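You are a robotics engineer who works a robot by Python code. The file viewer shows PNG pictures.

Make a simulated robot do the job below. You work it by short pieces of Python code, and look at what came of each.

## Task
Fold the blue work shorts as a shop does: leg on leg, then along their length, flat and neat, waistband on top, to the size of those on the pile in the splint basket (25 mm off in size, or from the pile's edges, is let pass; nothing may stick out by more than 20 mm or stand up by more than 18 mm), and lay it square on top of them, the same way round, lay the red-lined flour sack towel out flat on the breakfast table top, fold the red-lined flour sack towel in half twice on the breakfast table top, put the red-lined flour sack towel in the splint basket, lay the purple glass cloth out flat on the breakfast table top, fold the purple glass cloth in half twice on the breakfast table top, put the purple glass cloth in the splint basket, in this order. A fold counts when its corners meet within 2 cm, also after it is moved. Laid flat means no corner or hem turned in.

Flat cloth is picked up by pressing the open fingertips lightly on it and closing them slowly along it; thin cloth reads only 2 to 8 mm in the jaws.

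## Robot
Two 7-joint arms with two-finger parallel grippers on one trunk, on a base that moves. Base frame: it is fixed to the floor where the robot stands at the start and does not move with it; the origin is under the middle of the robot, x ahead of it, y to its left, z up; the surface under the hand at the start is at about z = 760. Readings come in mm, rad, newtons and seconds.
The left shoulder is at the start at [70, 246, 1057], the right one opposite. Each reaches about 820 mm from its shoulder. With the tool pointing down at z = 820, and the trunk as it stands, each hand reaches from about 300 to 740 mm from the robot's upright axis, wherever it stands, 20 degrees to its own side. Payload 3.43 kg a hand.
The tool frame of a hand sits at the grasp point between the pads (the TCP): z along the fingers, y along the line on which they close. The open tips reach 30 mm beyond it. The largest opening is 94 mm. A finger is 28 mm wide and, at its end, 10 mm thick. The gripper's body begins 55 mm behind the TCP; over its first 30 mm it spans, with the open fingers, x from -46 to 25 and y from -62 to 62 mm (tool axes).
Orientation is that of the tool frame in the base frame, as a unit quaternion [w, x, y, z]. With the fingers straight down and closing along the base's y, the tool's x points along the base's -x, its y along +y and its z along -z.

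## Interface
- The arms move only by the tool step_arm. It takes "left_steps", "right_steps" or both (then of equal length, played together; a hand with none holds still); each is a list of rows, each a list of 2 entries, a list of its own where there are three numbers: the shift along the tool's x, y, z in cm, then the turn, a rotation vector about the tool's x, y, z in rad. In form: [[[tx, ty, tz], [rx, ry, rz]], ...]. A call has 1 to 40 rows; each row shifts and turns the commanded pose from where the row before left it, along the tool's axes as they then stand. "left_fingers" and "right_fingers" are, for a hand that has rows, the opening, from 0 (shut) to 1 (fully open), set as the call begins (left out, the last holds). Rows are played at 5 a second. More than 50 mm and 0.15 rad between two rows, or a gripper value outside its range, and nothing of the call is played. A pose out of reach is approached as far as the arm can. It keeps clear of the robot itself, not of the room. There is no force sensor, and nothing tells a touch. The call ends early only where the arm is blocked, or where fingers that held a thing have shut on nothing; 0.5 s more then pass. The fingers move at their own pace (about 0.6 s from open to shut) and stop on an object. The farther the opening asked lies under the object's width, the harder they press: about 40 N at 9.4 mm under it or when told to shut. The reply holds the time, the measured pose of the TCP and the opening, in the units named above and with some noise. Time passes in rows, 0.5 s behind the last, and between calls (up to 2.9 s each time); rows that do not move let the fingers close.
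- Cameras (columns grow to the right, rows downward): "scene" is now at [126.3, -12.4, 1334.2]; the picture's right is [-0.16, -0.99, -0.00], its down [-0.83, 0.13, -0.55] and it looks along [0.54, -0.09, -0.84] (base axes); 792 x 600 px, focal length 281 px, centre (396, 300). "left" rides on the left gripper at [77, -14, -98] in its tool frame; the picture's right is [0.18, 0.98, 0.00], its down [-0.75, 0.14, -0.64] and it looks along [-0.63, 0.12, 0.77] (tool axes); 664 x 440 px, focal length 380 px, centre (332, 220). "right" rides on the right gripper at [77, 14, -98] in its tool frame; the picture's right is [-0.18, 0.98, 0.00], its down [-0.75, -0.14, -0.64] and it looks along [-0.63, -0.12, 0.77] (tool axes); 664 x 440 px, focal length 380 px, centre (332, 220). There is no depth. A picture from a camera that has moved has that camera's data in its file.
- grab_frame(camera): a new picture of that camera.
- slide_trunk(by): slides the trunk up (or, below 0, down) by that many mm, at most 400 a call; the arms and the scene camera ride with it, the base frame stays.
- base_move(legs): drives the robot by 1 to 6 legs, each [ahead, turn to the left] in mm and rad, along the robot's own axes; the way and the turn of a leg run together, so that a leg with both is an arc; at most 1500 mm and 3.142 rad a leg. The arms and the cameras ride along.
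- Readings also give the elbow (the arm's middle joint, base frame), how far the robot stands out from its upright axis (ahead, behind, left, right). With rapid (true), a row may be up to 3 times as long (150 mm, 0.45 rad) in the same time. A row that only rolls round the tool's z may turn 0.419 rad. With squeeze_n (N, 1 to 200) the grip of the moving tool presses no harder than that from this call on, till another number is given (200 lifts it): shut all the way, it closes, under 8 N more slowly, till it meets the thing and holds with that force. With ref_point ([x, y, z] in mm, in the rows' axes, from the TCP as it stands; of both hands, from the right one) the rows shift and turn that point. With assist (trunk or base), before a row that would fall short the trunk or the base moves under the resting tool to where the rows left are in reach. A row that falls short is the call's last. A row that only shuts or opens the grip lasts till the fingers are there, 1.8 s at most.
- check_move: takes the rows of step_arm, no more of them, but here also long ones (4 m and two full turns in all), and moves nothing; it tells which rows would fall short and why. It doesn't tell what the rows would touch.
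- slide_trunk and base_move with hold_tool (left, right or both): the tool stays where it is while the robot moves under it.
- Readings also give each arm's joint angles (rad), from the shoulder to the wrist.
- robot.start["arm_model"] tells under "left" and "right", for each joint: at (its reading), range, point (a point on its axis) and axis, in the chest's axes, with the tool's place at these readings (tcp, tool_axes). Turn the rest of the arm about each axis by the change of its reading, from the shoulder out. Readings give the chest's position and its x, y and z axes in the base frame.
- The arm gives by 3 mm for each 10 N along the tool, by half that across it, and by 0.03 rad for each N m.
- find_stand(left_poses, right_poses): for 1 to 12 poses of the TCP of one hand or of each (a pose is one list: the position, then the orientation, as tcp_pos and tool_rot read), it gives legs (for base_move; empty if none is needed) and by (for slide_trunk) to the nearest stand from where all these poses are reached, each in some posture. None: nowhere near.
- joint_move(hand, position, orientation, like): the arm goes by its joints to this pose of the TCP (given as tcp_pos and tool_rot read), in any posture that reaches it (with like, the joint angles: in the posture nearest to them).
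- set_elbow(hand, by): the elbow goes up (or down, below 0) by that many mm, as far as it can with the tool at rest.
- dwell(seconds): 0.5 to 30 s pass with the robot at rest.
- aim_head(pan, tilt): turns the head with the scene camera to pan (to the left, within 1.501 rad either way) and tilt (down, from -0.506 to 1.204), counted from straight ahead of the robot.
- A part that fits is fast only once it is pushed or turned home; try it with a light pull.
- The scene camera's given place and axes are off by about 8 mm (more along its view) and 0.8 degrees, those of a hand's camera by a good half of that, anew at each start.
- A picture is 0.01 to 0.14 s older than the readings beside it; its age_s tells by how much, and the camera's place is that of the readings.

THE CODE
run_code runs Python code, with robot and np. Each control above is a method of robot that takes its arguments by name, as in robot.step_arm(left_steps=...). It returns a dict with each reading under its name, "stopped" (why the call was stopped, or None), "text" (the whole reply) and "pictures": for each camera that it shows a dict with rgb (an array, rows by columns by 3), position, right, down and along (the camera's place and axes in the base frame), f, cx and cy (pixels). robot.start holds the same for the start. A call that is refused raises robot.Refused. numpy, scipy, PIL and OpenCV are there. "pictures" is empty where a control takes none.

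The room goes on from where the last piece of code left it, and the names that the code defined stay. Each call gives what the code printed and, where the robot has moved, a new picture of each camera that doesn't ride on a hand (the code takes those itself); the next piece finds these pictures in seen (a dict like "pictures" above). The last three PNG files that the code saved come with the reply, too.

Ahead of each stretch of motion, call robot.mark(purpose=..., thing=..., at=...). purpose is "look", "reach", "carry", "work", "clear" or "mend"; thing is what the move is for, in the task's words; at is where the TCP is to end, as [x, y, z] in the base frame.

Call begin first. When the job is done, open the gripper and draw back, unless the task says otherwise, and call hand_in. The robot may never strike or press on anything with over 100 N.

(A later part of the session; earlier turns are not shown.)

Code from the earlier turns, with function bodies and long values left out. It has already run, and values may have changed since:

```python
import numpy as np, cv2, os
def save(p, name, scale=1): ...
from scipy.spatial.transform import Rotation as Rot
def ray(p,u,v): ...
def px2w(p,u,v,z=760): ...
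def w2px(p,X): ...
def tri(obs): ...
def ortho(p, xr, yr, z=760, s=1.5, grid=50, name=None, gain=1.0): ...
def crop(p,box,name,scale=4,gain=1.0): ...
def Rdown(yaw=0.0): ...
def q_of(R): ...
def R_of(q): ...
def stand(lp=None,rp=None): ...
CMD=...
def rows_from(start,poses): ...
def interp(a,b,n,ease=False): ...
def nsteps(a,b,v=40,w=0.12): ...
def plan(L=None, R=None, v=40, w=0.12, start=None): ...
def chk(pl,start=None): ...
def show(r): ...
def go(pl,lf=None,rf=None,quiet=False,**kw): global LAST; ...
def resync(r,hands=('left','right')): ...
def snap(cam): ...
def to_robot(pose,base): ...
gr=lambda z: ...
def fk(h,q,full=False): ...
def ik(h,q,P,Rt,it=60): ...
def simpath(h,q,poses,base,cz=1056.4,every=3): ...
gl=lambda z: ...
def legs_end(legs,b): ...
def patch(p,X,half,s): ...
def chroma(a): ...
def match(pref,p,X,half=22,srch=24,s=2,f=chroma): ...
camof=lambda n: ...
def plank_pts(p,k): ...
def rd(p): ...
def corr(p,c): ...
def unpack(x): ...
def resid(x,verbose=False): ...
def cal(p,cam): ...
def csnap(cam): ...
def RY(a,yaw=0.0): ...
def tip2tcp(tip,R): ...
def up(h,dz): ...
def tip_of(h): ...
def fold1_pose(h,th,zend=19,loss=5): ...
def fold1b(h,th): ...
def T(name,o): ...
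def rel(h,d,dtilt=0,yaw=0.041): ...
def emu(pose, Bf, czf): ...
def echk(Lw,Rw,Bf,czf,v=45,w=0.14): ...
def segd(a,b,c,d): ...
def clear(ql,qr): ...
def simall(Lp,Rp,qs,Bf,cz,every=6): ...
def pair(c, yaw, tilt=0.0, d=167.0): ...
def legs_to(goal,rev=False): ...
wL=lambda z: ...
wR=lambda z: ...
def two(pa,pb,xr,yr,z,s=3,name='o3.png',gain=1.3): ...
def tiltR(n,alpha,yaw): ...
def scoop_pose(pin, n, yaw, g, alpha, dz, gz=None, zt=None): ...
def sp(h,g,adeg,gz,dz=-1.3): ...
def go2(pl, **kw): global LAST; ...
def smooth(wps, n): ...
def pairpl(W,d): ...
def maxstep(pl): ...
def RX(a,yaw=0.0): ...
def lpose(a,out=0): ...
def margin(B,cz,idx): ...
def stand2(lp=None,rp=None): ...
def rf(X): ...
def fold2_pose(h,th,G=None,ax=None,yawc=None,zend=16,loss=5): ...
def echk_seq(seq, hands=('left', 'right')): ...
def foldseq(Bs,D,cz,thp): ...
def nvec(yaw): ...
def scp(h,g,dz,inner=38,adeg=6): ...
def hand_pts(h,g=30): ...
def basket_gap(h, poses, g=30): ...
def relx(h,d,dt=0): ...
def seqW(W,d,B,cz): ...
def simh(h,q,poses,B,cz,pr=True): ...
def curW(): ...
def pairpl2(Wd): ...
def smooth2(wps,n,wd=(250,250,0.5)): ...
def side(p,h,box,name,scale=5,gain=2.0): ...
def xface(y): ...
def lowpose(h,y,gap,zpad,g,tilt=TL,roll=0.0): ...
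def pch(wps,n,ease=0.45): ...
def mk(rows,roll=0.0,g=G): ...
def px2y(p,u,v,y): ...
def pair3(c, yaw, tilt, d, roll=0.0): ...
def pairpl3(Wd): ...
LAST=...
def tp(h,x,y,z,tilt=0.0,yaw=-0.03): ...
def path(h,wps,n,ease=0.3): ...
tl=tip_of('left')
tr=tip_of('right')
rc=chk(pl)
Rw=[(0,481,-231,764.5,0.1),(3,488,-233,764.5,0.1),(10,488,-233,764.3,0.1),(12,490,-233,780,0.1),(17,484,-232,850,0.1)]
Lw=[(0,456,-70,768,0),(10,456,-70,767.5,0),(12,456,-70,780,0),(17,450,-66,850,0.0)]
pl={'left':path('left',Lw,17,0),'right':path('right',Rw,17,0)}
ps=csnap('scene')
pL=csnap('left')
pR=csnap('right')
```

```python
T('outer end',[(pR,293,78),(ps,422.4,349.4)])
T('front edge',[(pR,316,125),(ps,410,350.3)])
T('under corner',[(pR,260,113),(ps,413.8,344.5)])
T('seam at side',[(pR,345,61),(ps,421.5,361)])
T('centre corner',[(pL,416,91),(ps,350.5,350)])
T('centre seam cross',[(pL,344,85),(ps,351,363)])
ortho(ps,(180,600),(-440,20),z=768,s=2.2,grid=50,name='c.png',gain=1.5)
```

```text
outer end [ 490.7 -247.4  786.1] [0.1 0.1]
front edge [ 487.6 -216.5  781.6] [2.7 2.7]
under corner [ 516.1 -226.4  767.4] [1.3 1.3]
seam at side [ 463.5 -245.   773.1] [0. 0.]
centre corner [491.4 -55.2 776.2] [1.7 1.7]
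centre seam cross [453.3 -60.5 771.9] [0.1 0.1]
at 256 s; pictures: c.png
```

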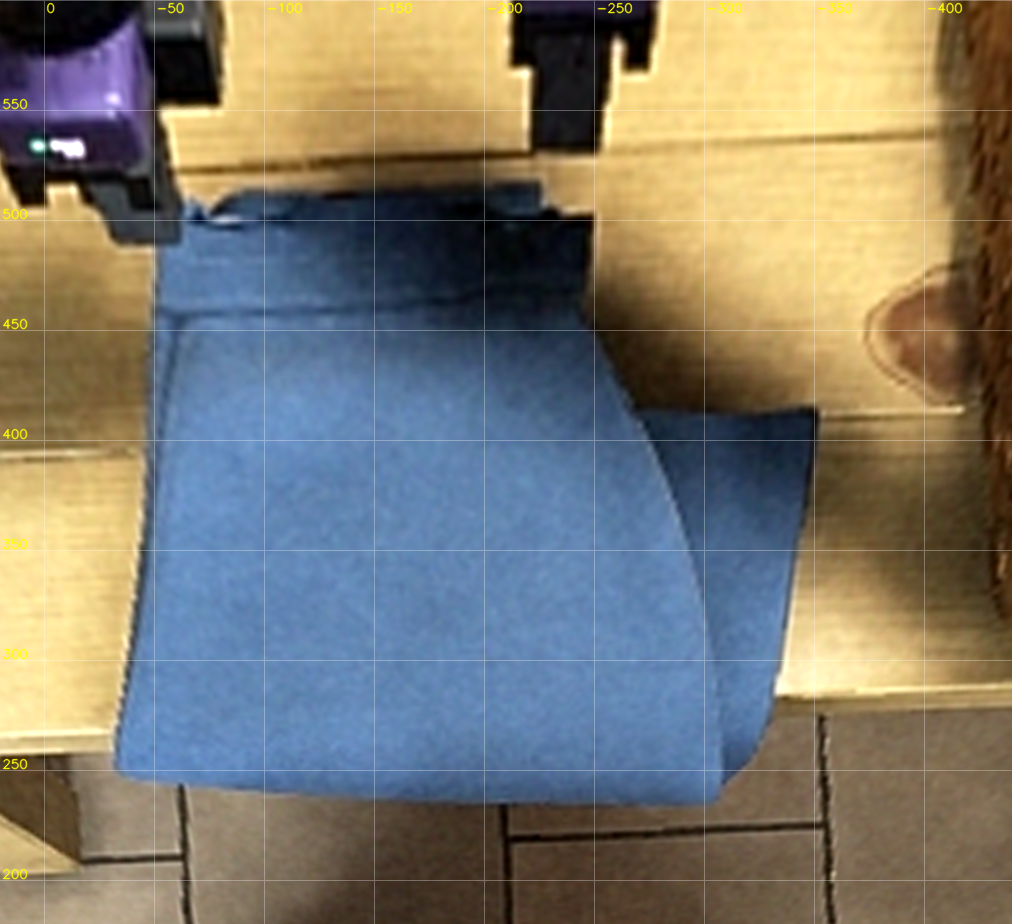

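```python
B=LAST['robot x, y, heading']; cz=LAST['chest position'][2]; print(B,cz,curW())
for bx in (-190,-220):
  for tl in (-1.4,-1.55,-1.65):
    Bf=(bx,-197,0.05)
    seq=[({'left':(CMD['left'][0]),'right':None},B,cz)][:0]
    Wt=[(235,-173,830,0.046,-0.5),(200,-173,770,0.046,-1.2),(205,-173,745,0.046,tl),(272,-173,750,0.046,tl),(272,-173,765,0.046,tl),(272,-173,850,0.046,-0.9),(300,-173,950,0.046,-0.4),(330,-173,1020,0.046,-0.1)]
    print(bx,tl,echk_seq(seqW(Wt,230,Bf,cz))[:330].replace('\n',' | '))
```

```text
[-33.2, -191.6, 0.032] 1128.6 (array([ 467., -149.,  850.]), np.float64(169.44615663980107), np.float64(-0.0))
-190 -1.4 every row is in reach
-190 -1.55 left hand would fall short: row 4 (row 4: joint 7 at its end (1 is at the shoulder); short by 6.0 mm and 0.0 rad; another posture of the arm reaches the last pose; with assist the robot looks for a place from which the rows are in reach)
-190 -1.65 every row is in reach
-220 -1.4 every row is in reach
-220 -1.55 left hand would fall short: row 4, 5 (row 4: joint 7 at its end (1 is at the shoulder); short by 38.0 mm and 0.0 rad; another posture of the arm reaches the last pose; with assist the robot looks for a place from which the rows are in reach)
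-220 -1.65 left hand would fall short: row 4, 5, 6 (row 4: joint 7 at its end (1 is at the shoulder); short by 28.0 mm and 0.0 rad; another posture of the arm reaches the last pose; with assist the robot looks for a place from which the rows are in reach)
at 256 s; pictures: scene
```

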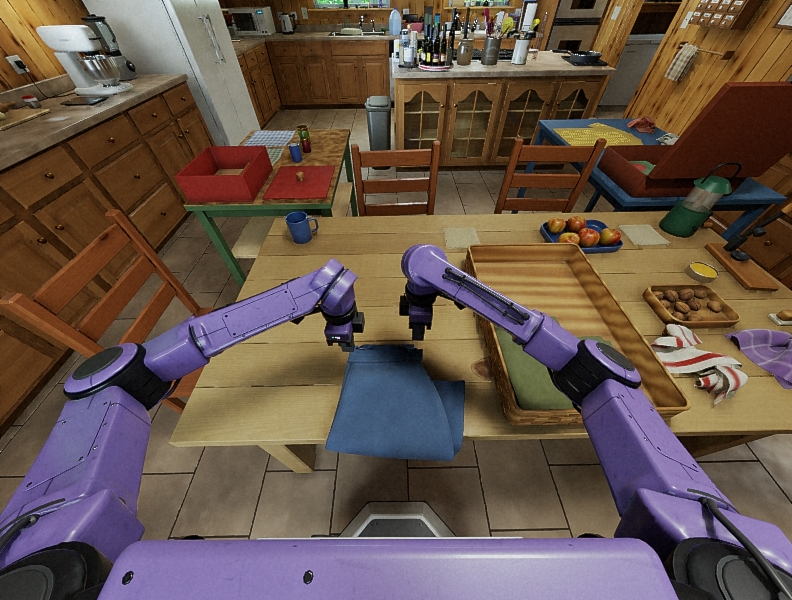

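```python
robot.mark(purpose='reach',thing='fold edge of the blue work shorts',at=[238,-173,765])
r=robot.base_move(legs=[[-168,0.05]]); LAST=r; resync(r); show(r)
tl=tip_of('left'); tr=tip_of('right'); print(tl,tr)
yl=Rot.from_matrix(CMD['left'][1].as_matrix())
Lw=[(0,*tl,0.0,0.02),(4,232,-58,838,-0.45,0.046),(8,198,-55,790,-0.95,0.046),(12,200,-52,752,-1.35,0.046)]
Rw=[(0,*tr,0.1,0.02),(4,236,-262,838,-0.45,0.046),(8,190,-290,788,-1.05,0.046),(12,192,-300,742,-1.6,0.046)]
pl={'left':path('left',Lw,15,0.2),'right':path('right',Rw,15,0.2)}; print(maxstep(pl)); rc=chk(pl)
if 'every row' in rc['text']:
    r=go2(pl,lf=0.85,rf=1.0,squeeze_n=200)
    pL=csnap('left'); pR=csnap('right'); ps=csnap('scene')
    side(pL,'left',(150,0,480,330),'a.png',3,2.0)
    side(pR,'right',(180,0,520,330),'b.png',3,2.0)
    ortho(ps,(150,600),(-440,20),z=765,s=2.2,grid=50,name='c.png',gain=1.5)
```

```text
t 257.4 stopped None base [-199.7, -198.5, 0.076] chest z 1129
 left [277.5 -53.6 881.6] err [0. 0. 0.] rot err 0.000 w 0.0 j [1.22 0.63 1.81 1.78 0.62 2.04 1.93] elbow [81.0, 216.0, 1050.0]
 right [ 322.  -217.6  881.6] err [0. 0. 0.] rot err 0.000 w 0.0 j [ 1.12  0.35  2.    1.46 -1.1  -2.29  0.32] elbow [156.0, -492.0, 1018.0]
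[277.54153026 -53.47240848 851.60030007] [ 318.95012383 -217.53903724  851.75549399]
{'left': (np.float64(18.8), np.float64(0.116)), 'right': (np.float64(22.6), np.float64(0.136))}
every row is in reach
t 260.9 stopped None base [-199.7, -198.5, 0.076] chest z 1130
 left [171.7 -53.8 757.8] err [ 0.9 -0.5 -0.8] rot err 0.005 w 79.6 j [ 0.71  0.75  1.2   2.07 -1.47  1.89  2.93] elbow [-17.0, 239.0, 949.0]
 right [ 162.9 -301.1  740.5] err [ 0.9  0.3 -0.6] rot err 0.002 w 93.8 j [ 0.91  0.47  0.78  1.85 -2.86 -2.66  1.78] elbow [98.0, -537.0, 948.0]
at 261 s; pictures: scene, a.png, b.png, c.png
```

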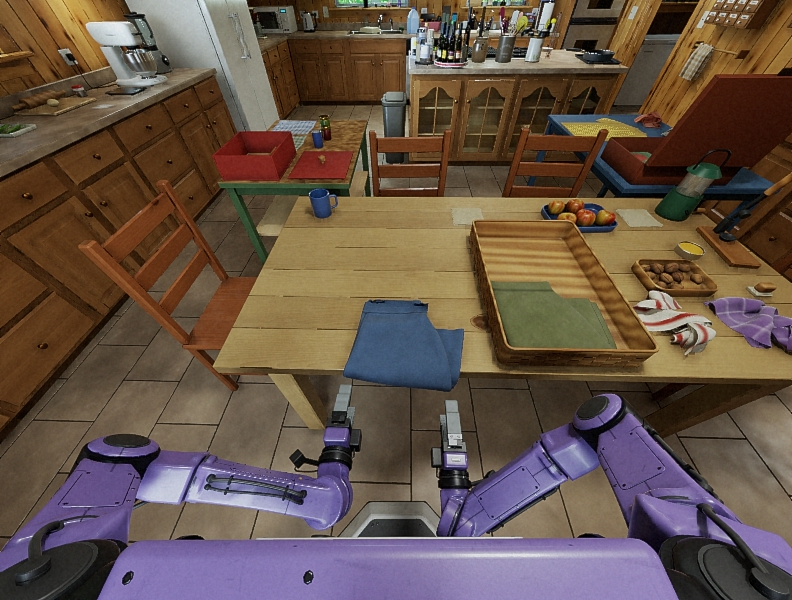

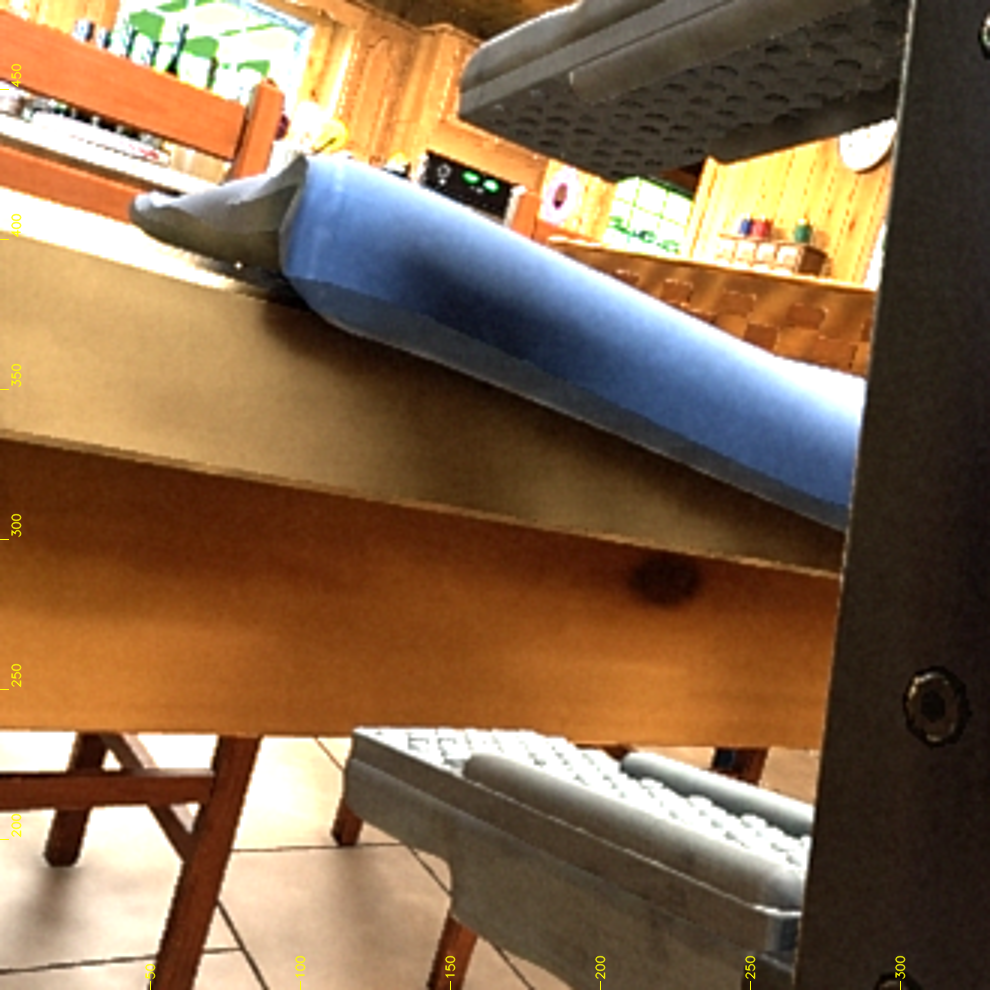

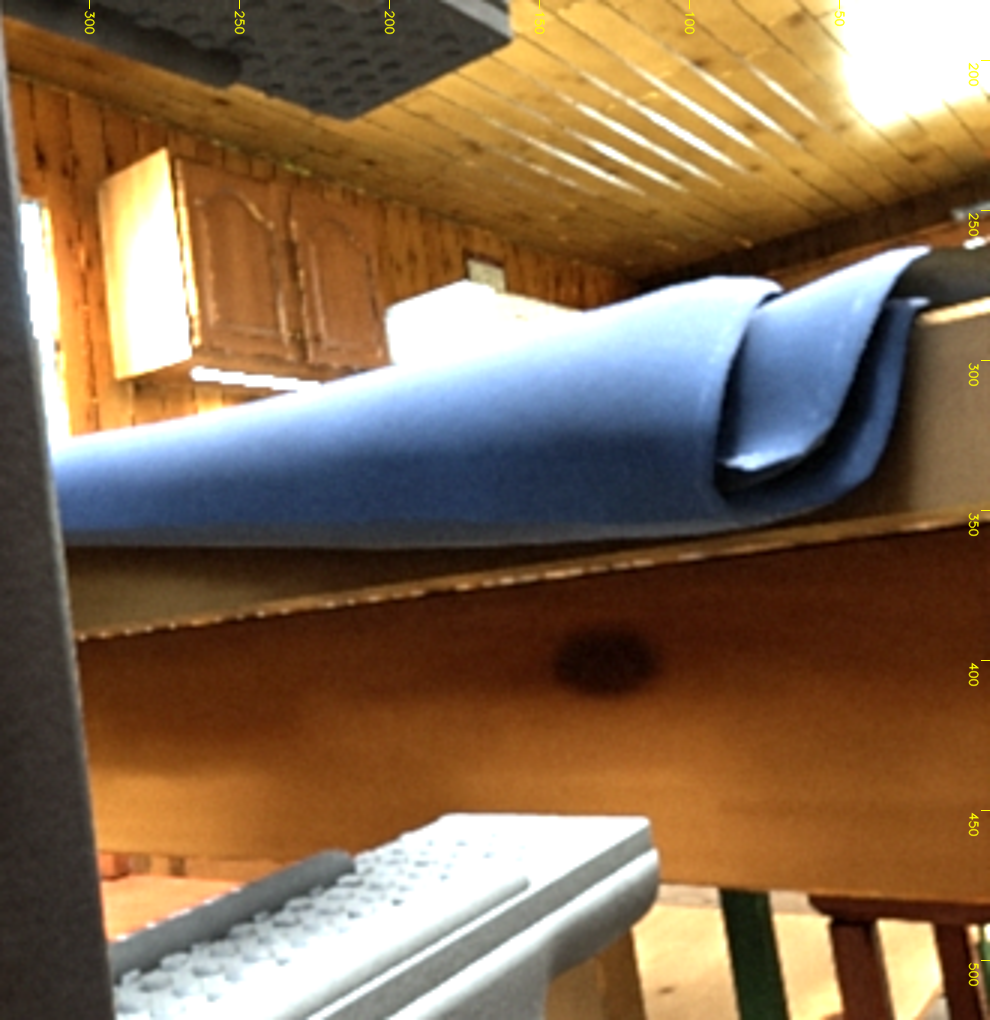

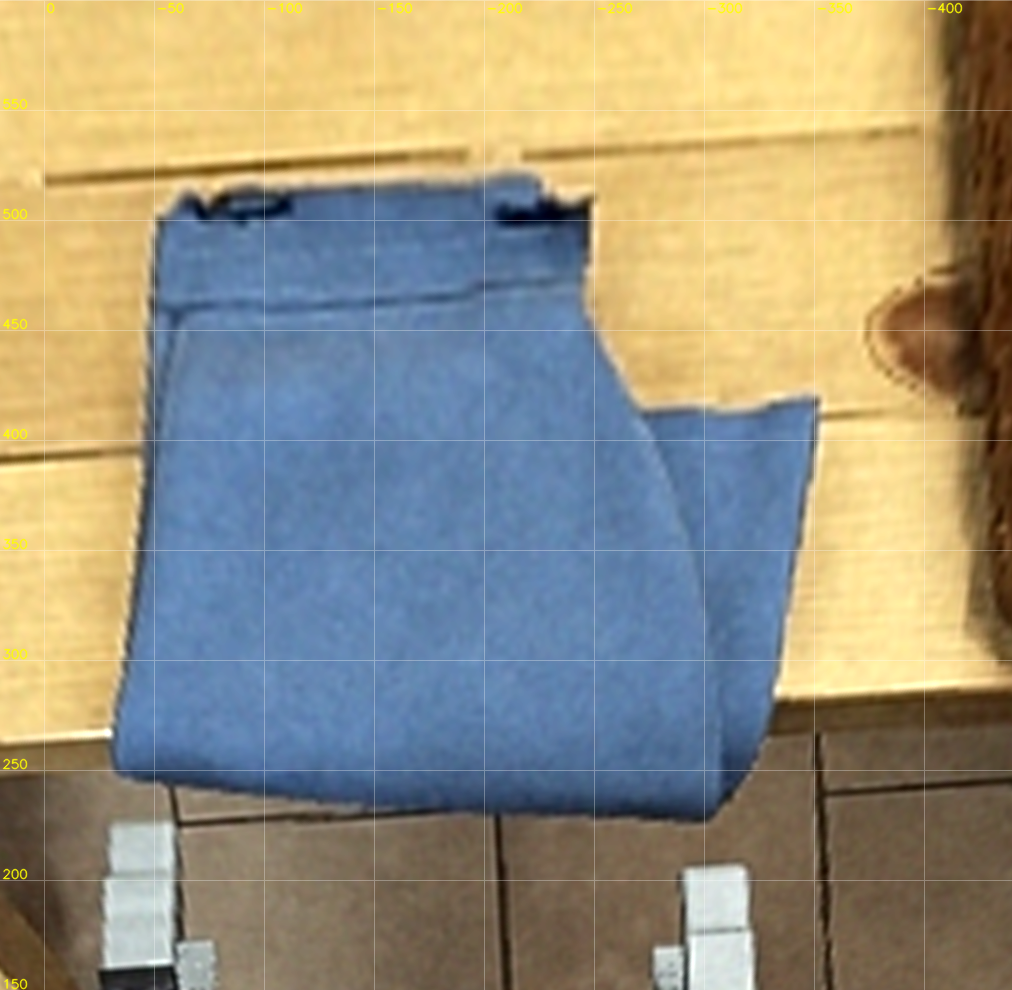

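```python
Lf=lowpose('left',-51,3,761,14,tilt=-1.35)
Rw=[(0,-300,91,695),(4,-288,30,712),(6,-286,12,719),(8,-286,15,732),(11,-286,28,754)]
Rp=[lowpose('right',*w,94,tilt=-1.6) for w in pch(Rw,12,0.1)]
Lp=interp(CMD['left'],Lf,9,ease=True)+[Lf]*3
pl={'left':Lp,'right':Rp}; print(maxstep(pl)); rc=chk(pl)
if 'every row' in rc['text']:
    r=go2(pl)
    pL=csnap('left'); pR=csnap('right')
    side(pL,'left',(150,0,480,330),'a.png',3,2.0)
    side(pR,'right',(250,0,590,330),'b.png',3,2.0)
```

```text
{'left': (np.float64(10.3), np.float64(0.0)), 'right': (np.float64(15.4), np.float64(0.0))}
every row is in reach
t 263.8 stopped None base [-199.7, -198.5, 0.076] chest z 1129
 left [242.4 -52.4 773.8] err [ 1.1 -0.1 -0.6] rot err 0.008 w 79.6 j [ 0.85  0.73  1.25  2.   -1.23  1.73  3.  ] elbow [11.0, 236.0, 967.0]
 right [ 224.3 -287.9  799.3] err [ 0.9 -0.5 -0.8] rot err 0.004 w 93.8 j [ 1.23  0.42  0.71  1.99 -2.65 -2.61  1.78] elbow [148.0, -521.0, 1016.0]
at 264 s; pictures: scene, a.png, b.png
```

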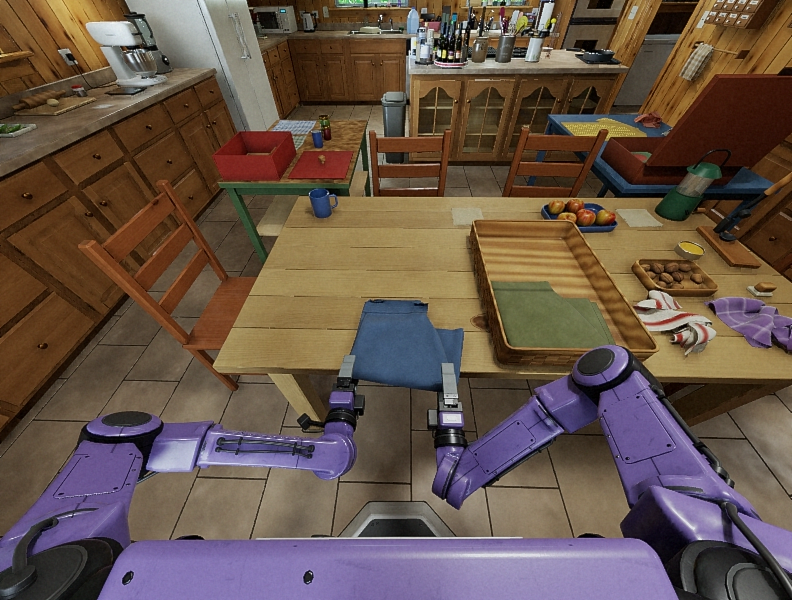

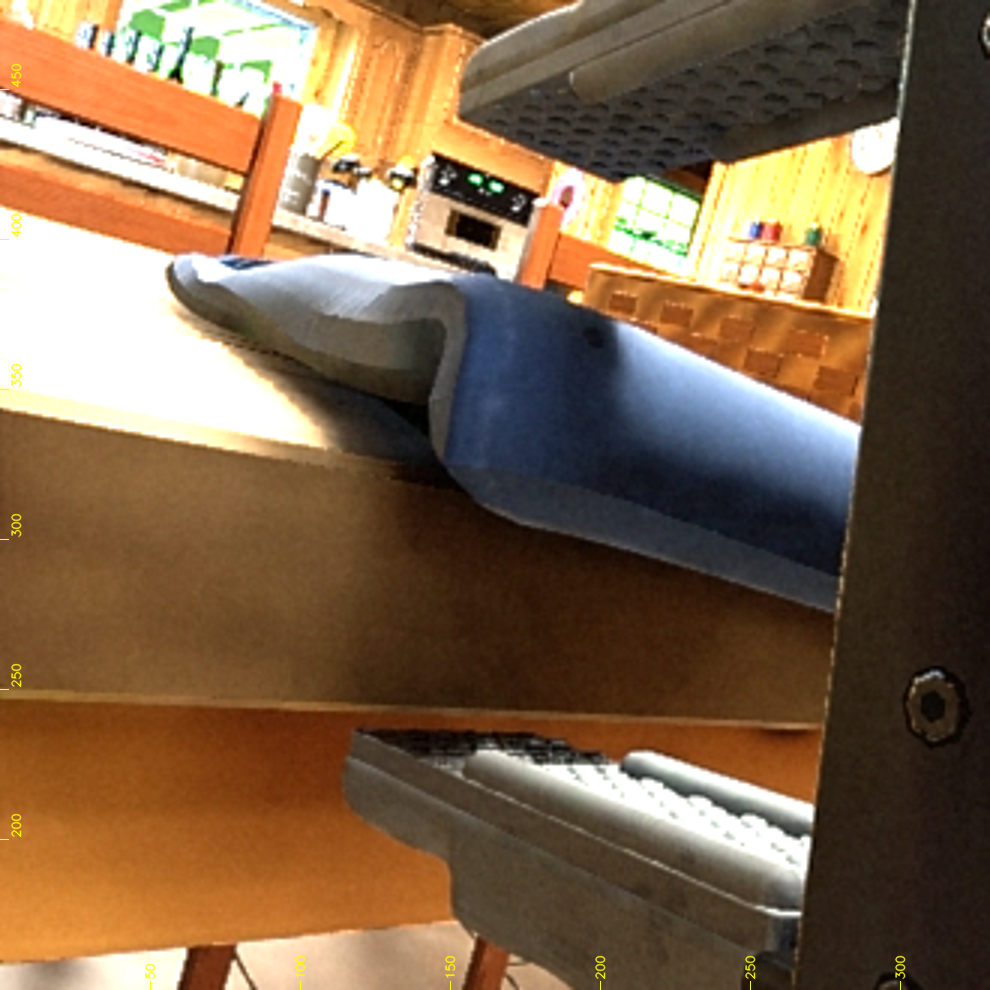

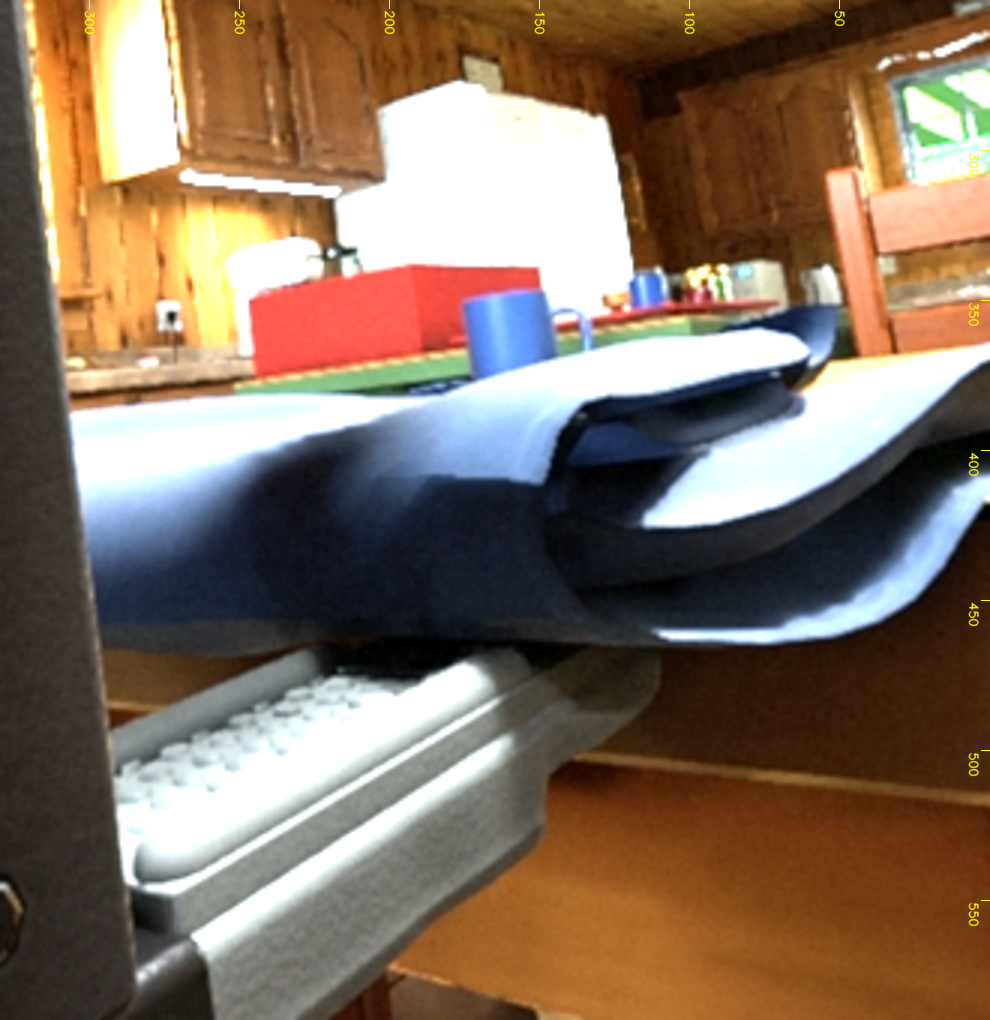

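```python
for y in (-300,-305,-310): print('R',y,np.round(px2y(pR,420,148,y)),np.round(px2y(pR,389,136,y)),np.round(px2y(pR,460,112,y)))
for y in (-30,-34,-38): print('L',y,np.round(px2y(pL,347,149,y)),np.round(px2y(pL,385,153,y)),np.round(px2y(pL,310,165,y)))
ps=csnap('scene'); ortho(ps,(150,400),(-400,20),z=768,s=2.6,grid=25,name='c.png',gain=1.5)
print(tip_of('left'),tip_of('right'))
```

```text
R -300 [ 241. -300.  766.] [ 251. -300.  775.] [ 260. -300.  750.]
R -305 [ 233. -305.  767.] [ 243. -305.  776.] [ 251. -305.  752.]
R -310 [ 226. -310.  768.] [ 234. -310.  776.] [ 242. -310.  754.]
L -30 [248. -30. 772.] [253. -30. 784.] [232. -30. 764.]
L -34 [257. -34. 771.] [262. -34. 784.] [239. -34. 762.]
L -38 [265. -38. 770.] [271. -38. 784.] [246. -38. 761.]
[270.55192513 -50.92950471 767.8300635 ] [ 253.34207417 -286.06310711  800.97995934]
at 264 s; pictures: c.png
```

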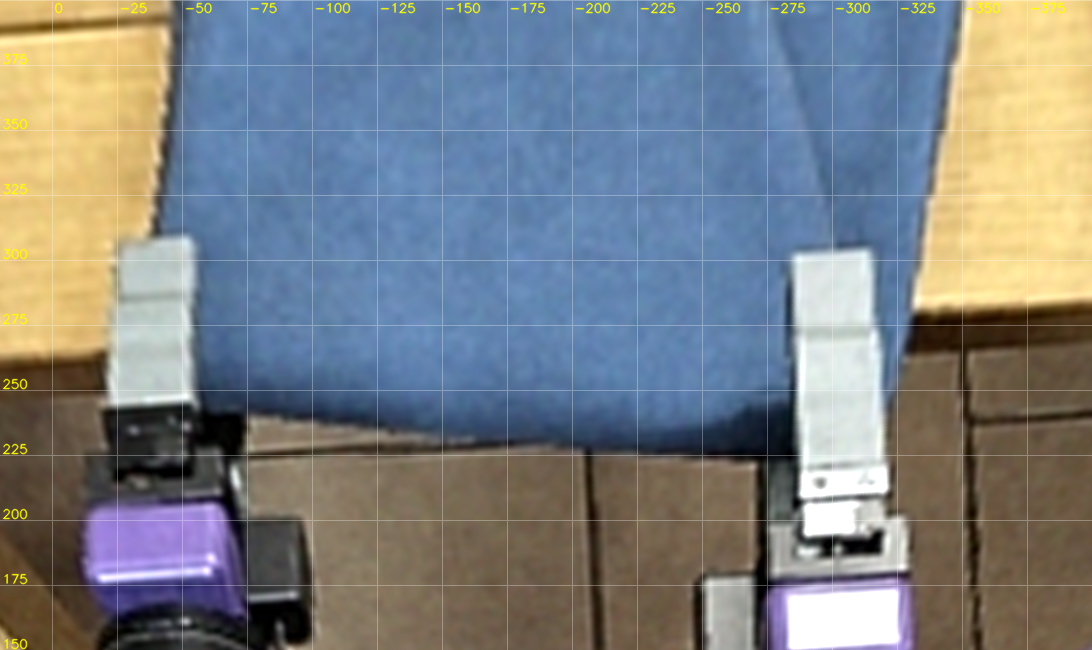

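```python
robot.mark(purpose='work',thing='fold edge of the blue work shorts (grip all layers)',at=[228,-286,766])
Rf=lowpose('right',-286,26,759,14,tilt=-1.6)
pl={'left':[CMD['left']]*15,'right':interp(CMD['right'],Rf,13)+[Rf]*2}; rc=chk(pl)
r=go2(pl,lf=0.0,rf=0.0,squeeze_n=24)
pL=csnap('left'); pR=csnap('right'); ps=csnap('scene')
side(pL,'left',(200,0,480,330),'a.png',3,2.0)
side(pR,'right',(180,0,460,330),'b.png',3,2.0)
ortho(ps,(150,600),(-440,20),z=765,s=2.2,grid=50,name='c.png',gain=1.5)
```

```text
every row is in reach
t 267.3 stopped None base [-199.7, -198.5, 0.076] chest z 1129
 left [242.2 -52.7 773.6] err [ 0.9 -0.4 -0.8] rot err 0.008 w 10.9 j [ 0.85  0.73  1.25  2.   -1.24  1.73  3.  ] elbow [11.0, 235.0, 967.0]
 right [ 228.1 -287.2  764.3] err [ 1.5  0.2 -0.8] rot err 0.005 w 10.5 j [ 1.16  0.36  0.69  1.86 -2.67 -2.57  1.82] elbow [144.0, -506.0, 998.0]
at 268 s; pictures: scene, a.png, b.png, c.png
```

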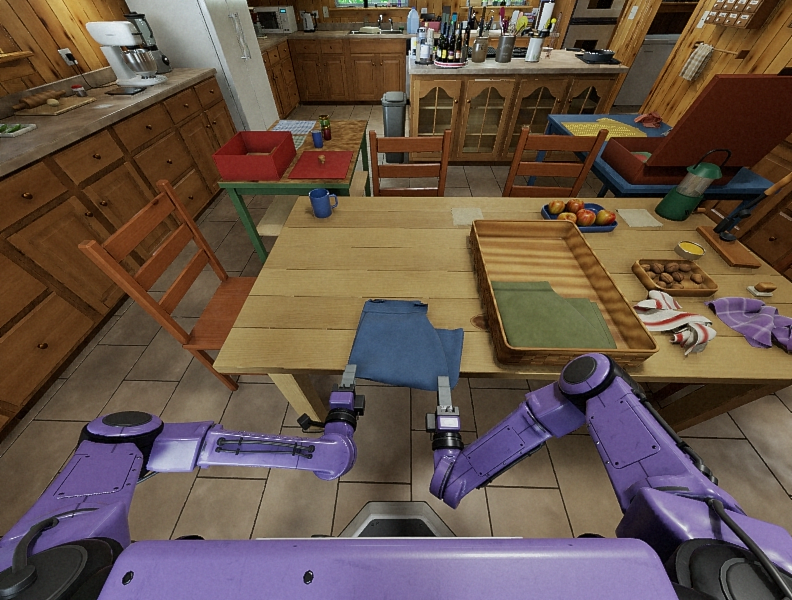

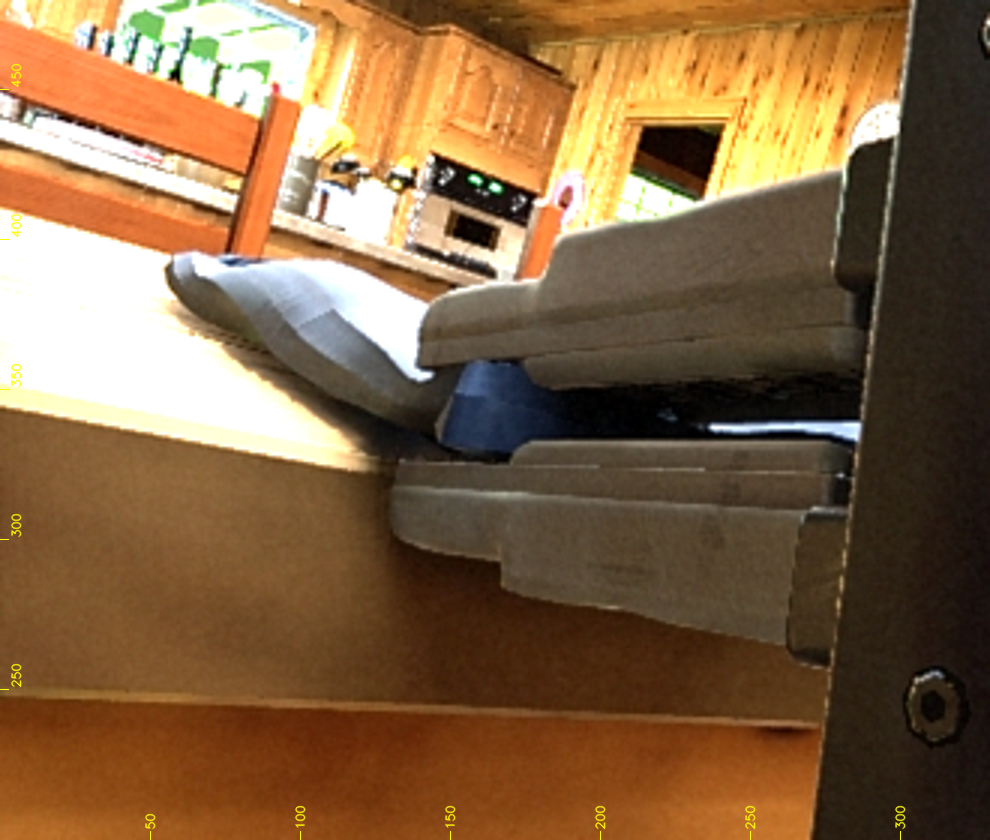

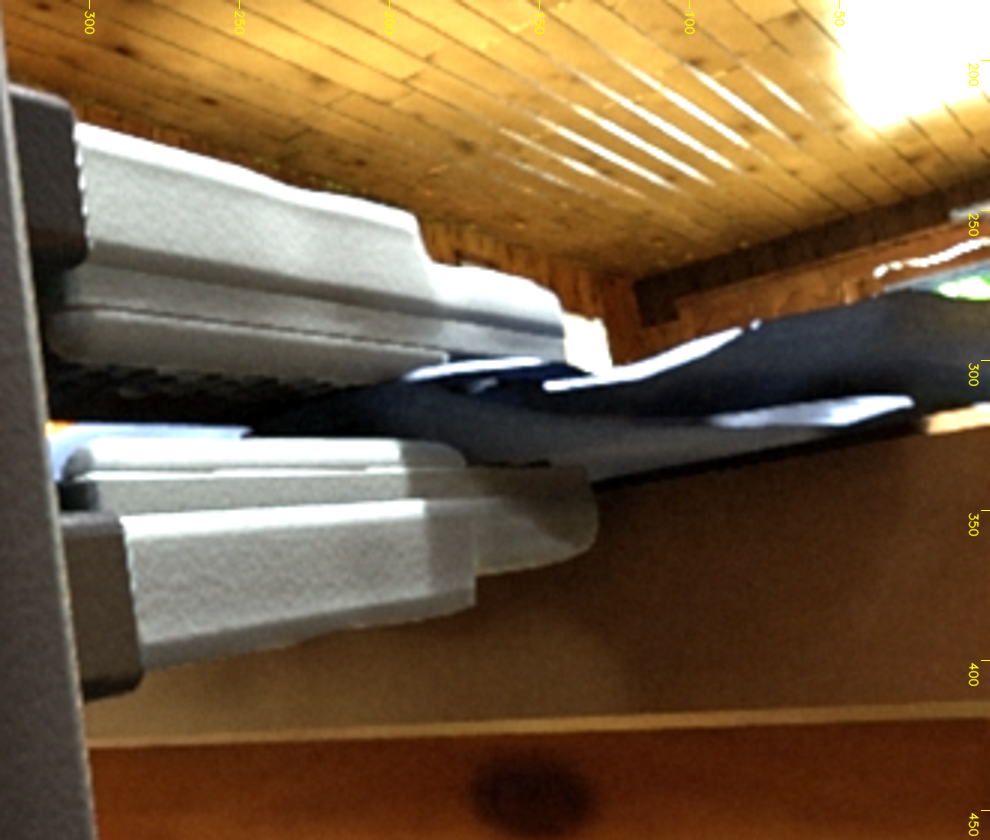

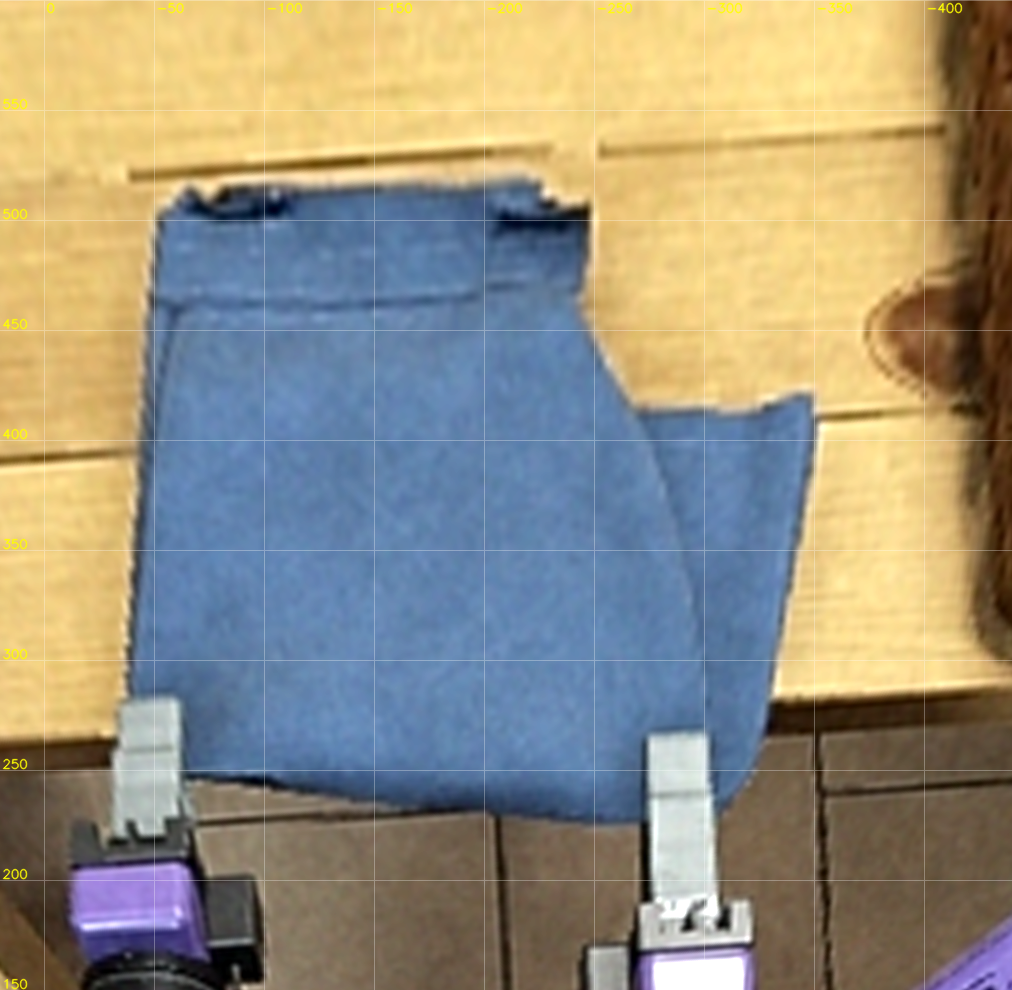

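```python
def pair4(c,yaw,tilt,d,delta,dtl=0.0):
    c=np.array(c,float); e=np.array([-np.sin(yaw),np.cos(yaw),0]); out=[]
    for s,k,t in ((1,1.5,tilt+dtl),(-1,0.5,tilt-dtl)):
        n=RY(t,yaw).apply([np.cos(yaw),np.sin(yaw),0])
        out.append(tip2tcp(c+s*e*d/2,Rot.from_rotvec(delta*n)*RY(t,yaw)*Rdown(yaw+k*np.pi)))
    return out
def pairpl4(Wd):
    ps=[pair4(w[:3],*w[3:]) for w in Wd]
    return {'left':[p[0] for p in ps],'right':[p[1] for p in ps]}
c0,d0,_=curW(); tl,tr=tip_of('left'),tip_of('right'); y0=np.arctan2(tr[0]-tl[0],tl[1]-tr[1]); print(c0,d0,y0)
a,b=pair4(c0,y0,-1.475,d0,0.106,0.125); print((a[1].inv()*CMD['left'][1]).magnitude(),(b[1].inv()*CMD['right'][1]).magnitude(),a[0]-CMD['left'][0],b[0]-CMD['right'][0])
DP=235.0; DL=0.09
Wl=[(0,*c0,y0,-1.475,d0,0.106,0.125),(3,266,-168.5,795,y0,-1.25,DP,0.1,0.05),(9,305,-170,890,y0,-0.7,DP,DL,0),(15,375,-168,965,-0.03,-0.35,DP,DL,0),(20,440,-162,1008,0.04,-0.2,DP,DL,0)]
pl=pairpl4(pch(Wl,22,0.3)); print(maxstep(pl)); rc=chk(pl)
if 'every row' in rc['text']:
    robot.mark(purpose='carry',thing='folded blue work shorts',at=[365,-605,825])
    r=go2(pl,squeeze_n=30)
    r=robot.slide_trunk(by=122); LAST=r; resync(r); show(r)
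    pL=csnap('left'); pR=csnap('right'); ps=csnap('scene'); save(pL,'a.png',1.3); save(pR,'b.png',1.3); crop(ps,(280,180,520,420),'c.png',4,1.6)
```

```text
[ 263.53037234 -168.46945182  766.91353936] 235.50610511195768 -0.05966667907726665
0.023311779331506507 0.003107097356337762 [-0.00393192 -0.08310402 -0.95340098] [ 0.00016788 -0.01489627  0.92144082]
{'left': (np.float64(22.2), np.float64(0.091)), 'right': (np.float64(22.6), np.float64(0.108))}
every row is in reach
t 272.4 stopped None base [-199.7, -198.5, 0.076] chest z 1129
 left [ 430.9  -47.6 1035.1] err [ 1.4 -0.1 -2.2] rot err 0.008 w 9.9 j [1.66 0.32 1.72 1.13 0.67 2.07 1.63] elbow [132.0, 135.0, 1158.0]
 right [ 440.7 -282.3 1035.2] err [ 1.8  0.  -2.1] rot err 0.003 w 8.8 j [ 2.06  0.43  1.07  1.27 -0.7  -1.48 -0.39] elbow [148.0, -517.0, 1246.0]
t 275.0 stopped None base [-199.7, -198.5, 0.076] chest z 1251
 left [ 431.1  -47.2 1156.8] err [0. 0. 0.] rot err 0.000 w 9.9 j [1.65 0.32 1.73 1.13 0.66 2.08 1.62] elbow [132.0, 135.0, 1278.0]
 right [ 441.5 -281.9 1157.2] err [0. 0. 0.] rot err 0.000 w 8.8 j [ 2.05  0.43  1.08  1.27 -0.72 -1.49 -0.39] elbow [148.0, -518.0, 1365.0]
at 276 s; pictures: scene, a.png, b.png, c.png
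```

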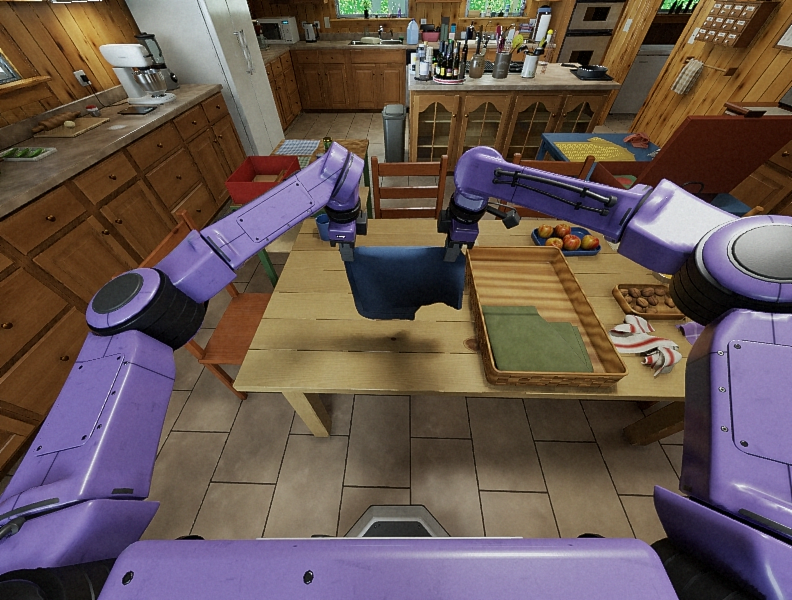

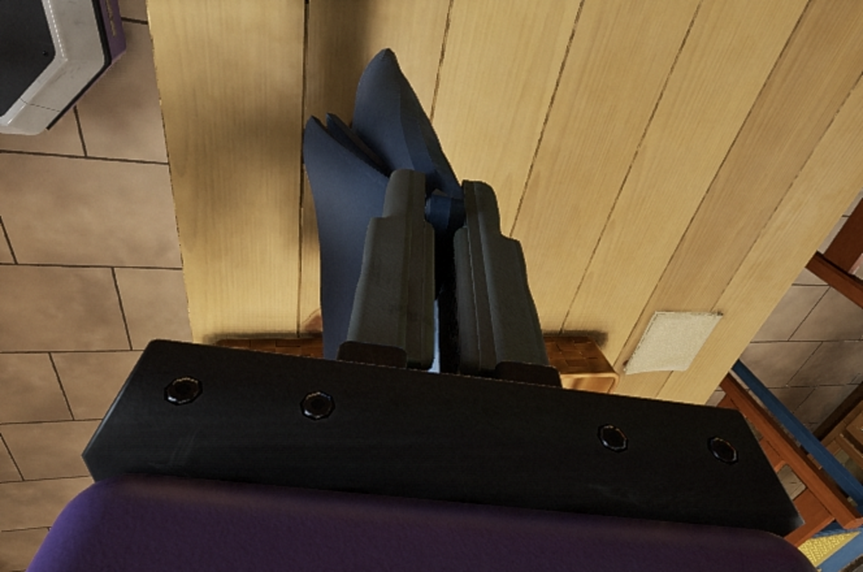

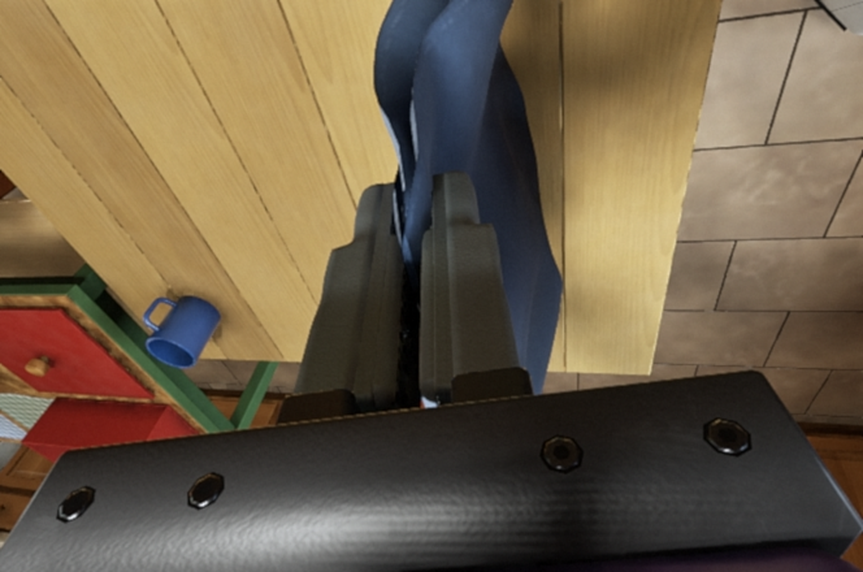

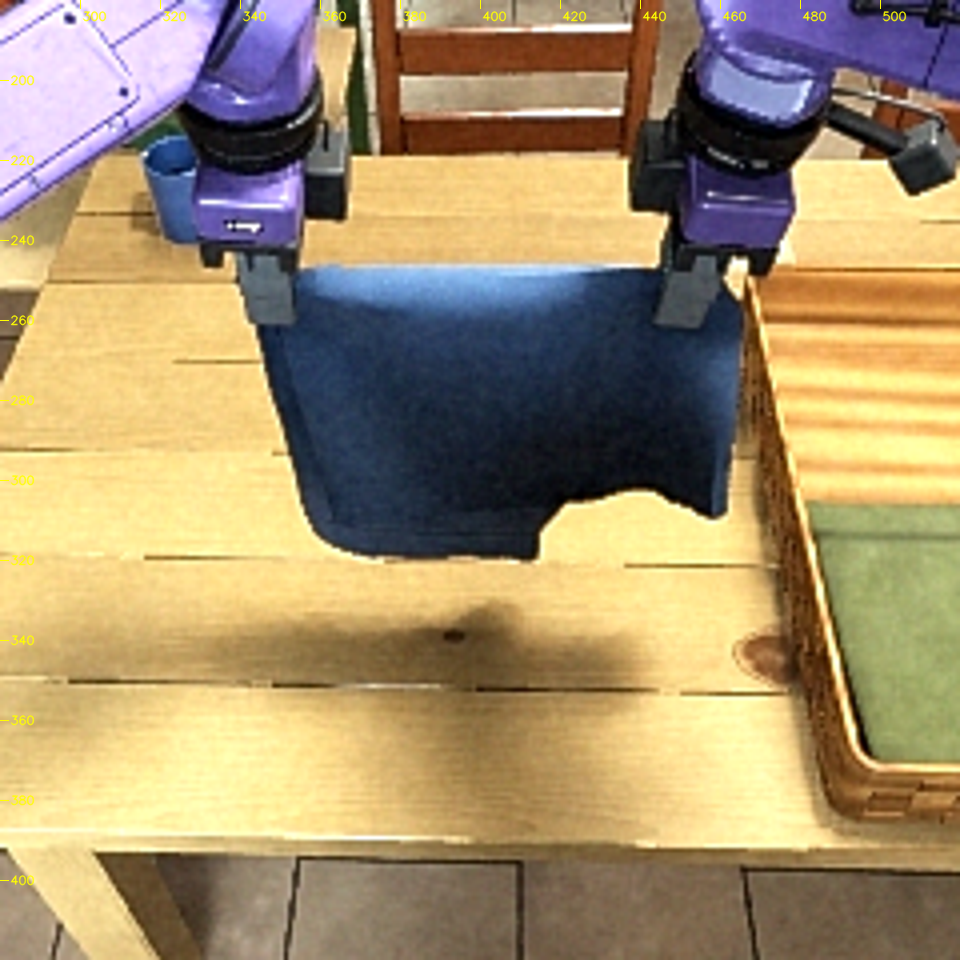

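```python
legs=legs_to((15,-607,0.055)); print(legs)
r=robot.base_move(legs=legs); LAST=r; resync(r); show(r); print(curW())
pL=csnap('left'); pR=csnap('right'); ps=csnap('scene'); save(pL,'a.png',1.3); save(pR,'b.png',1.3)
ortho(ps,(280,760),(-850,-380),z=783,s=2.2,grid=50,name='c.png',gain=1.4)
```

```text
[[0.0, -1.1628936613569285], [461.48492933139215, 0.0], [0.0, 1.141893661356928]]
t 285.3 stopped None base [13.7, -608.6, 0.064] chest z 1251
 left [ 645.1 -459.1 1157.7] err [0. 0. 0.] rot err 0.000 w 9.2 j [1.66 0.32 1.72 1.13 0.66 2.08 1.63] elbow [348.0, -275.0, 1279.0]
 right [ 653.6 -694.  1158. ] err [0. 0. 0.] rot err 0.000 w 8.5 j [ 2.06  0.43  1.08  1.27 -0.7  -1.49 -0.39] elbow [359.0, -926.0, 1366.0]
(array([ 655.11470753, -573.73555324, 1128.5439863 ]), np.float64(235.1688780496492), np.float64(-0.19535053105267247))
at 287 s; pictures: scene, a.png, b.png, c.png
```

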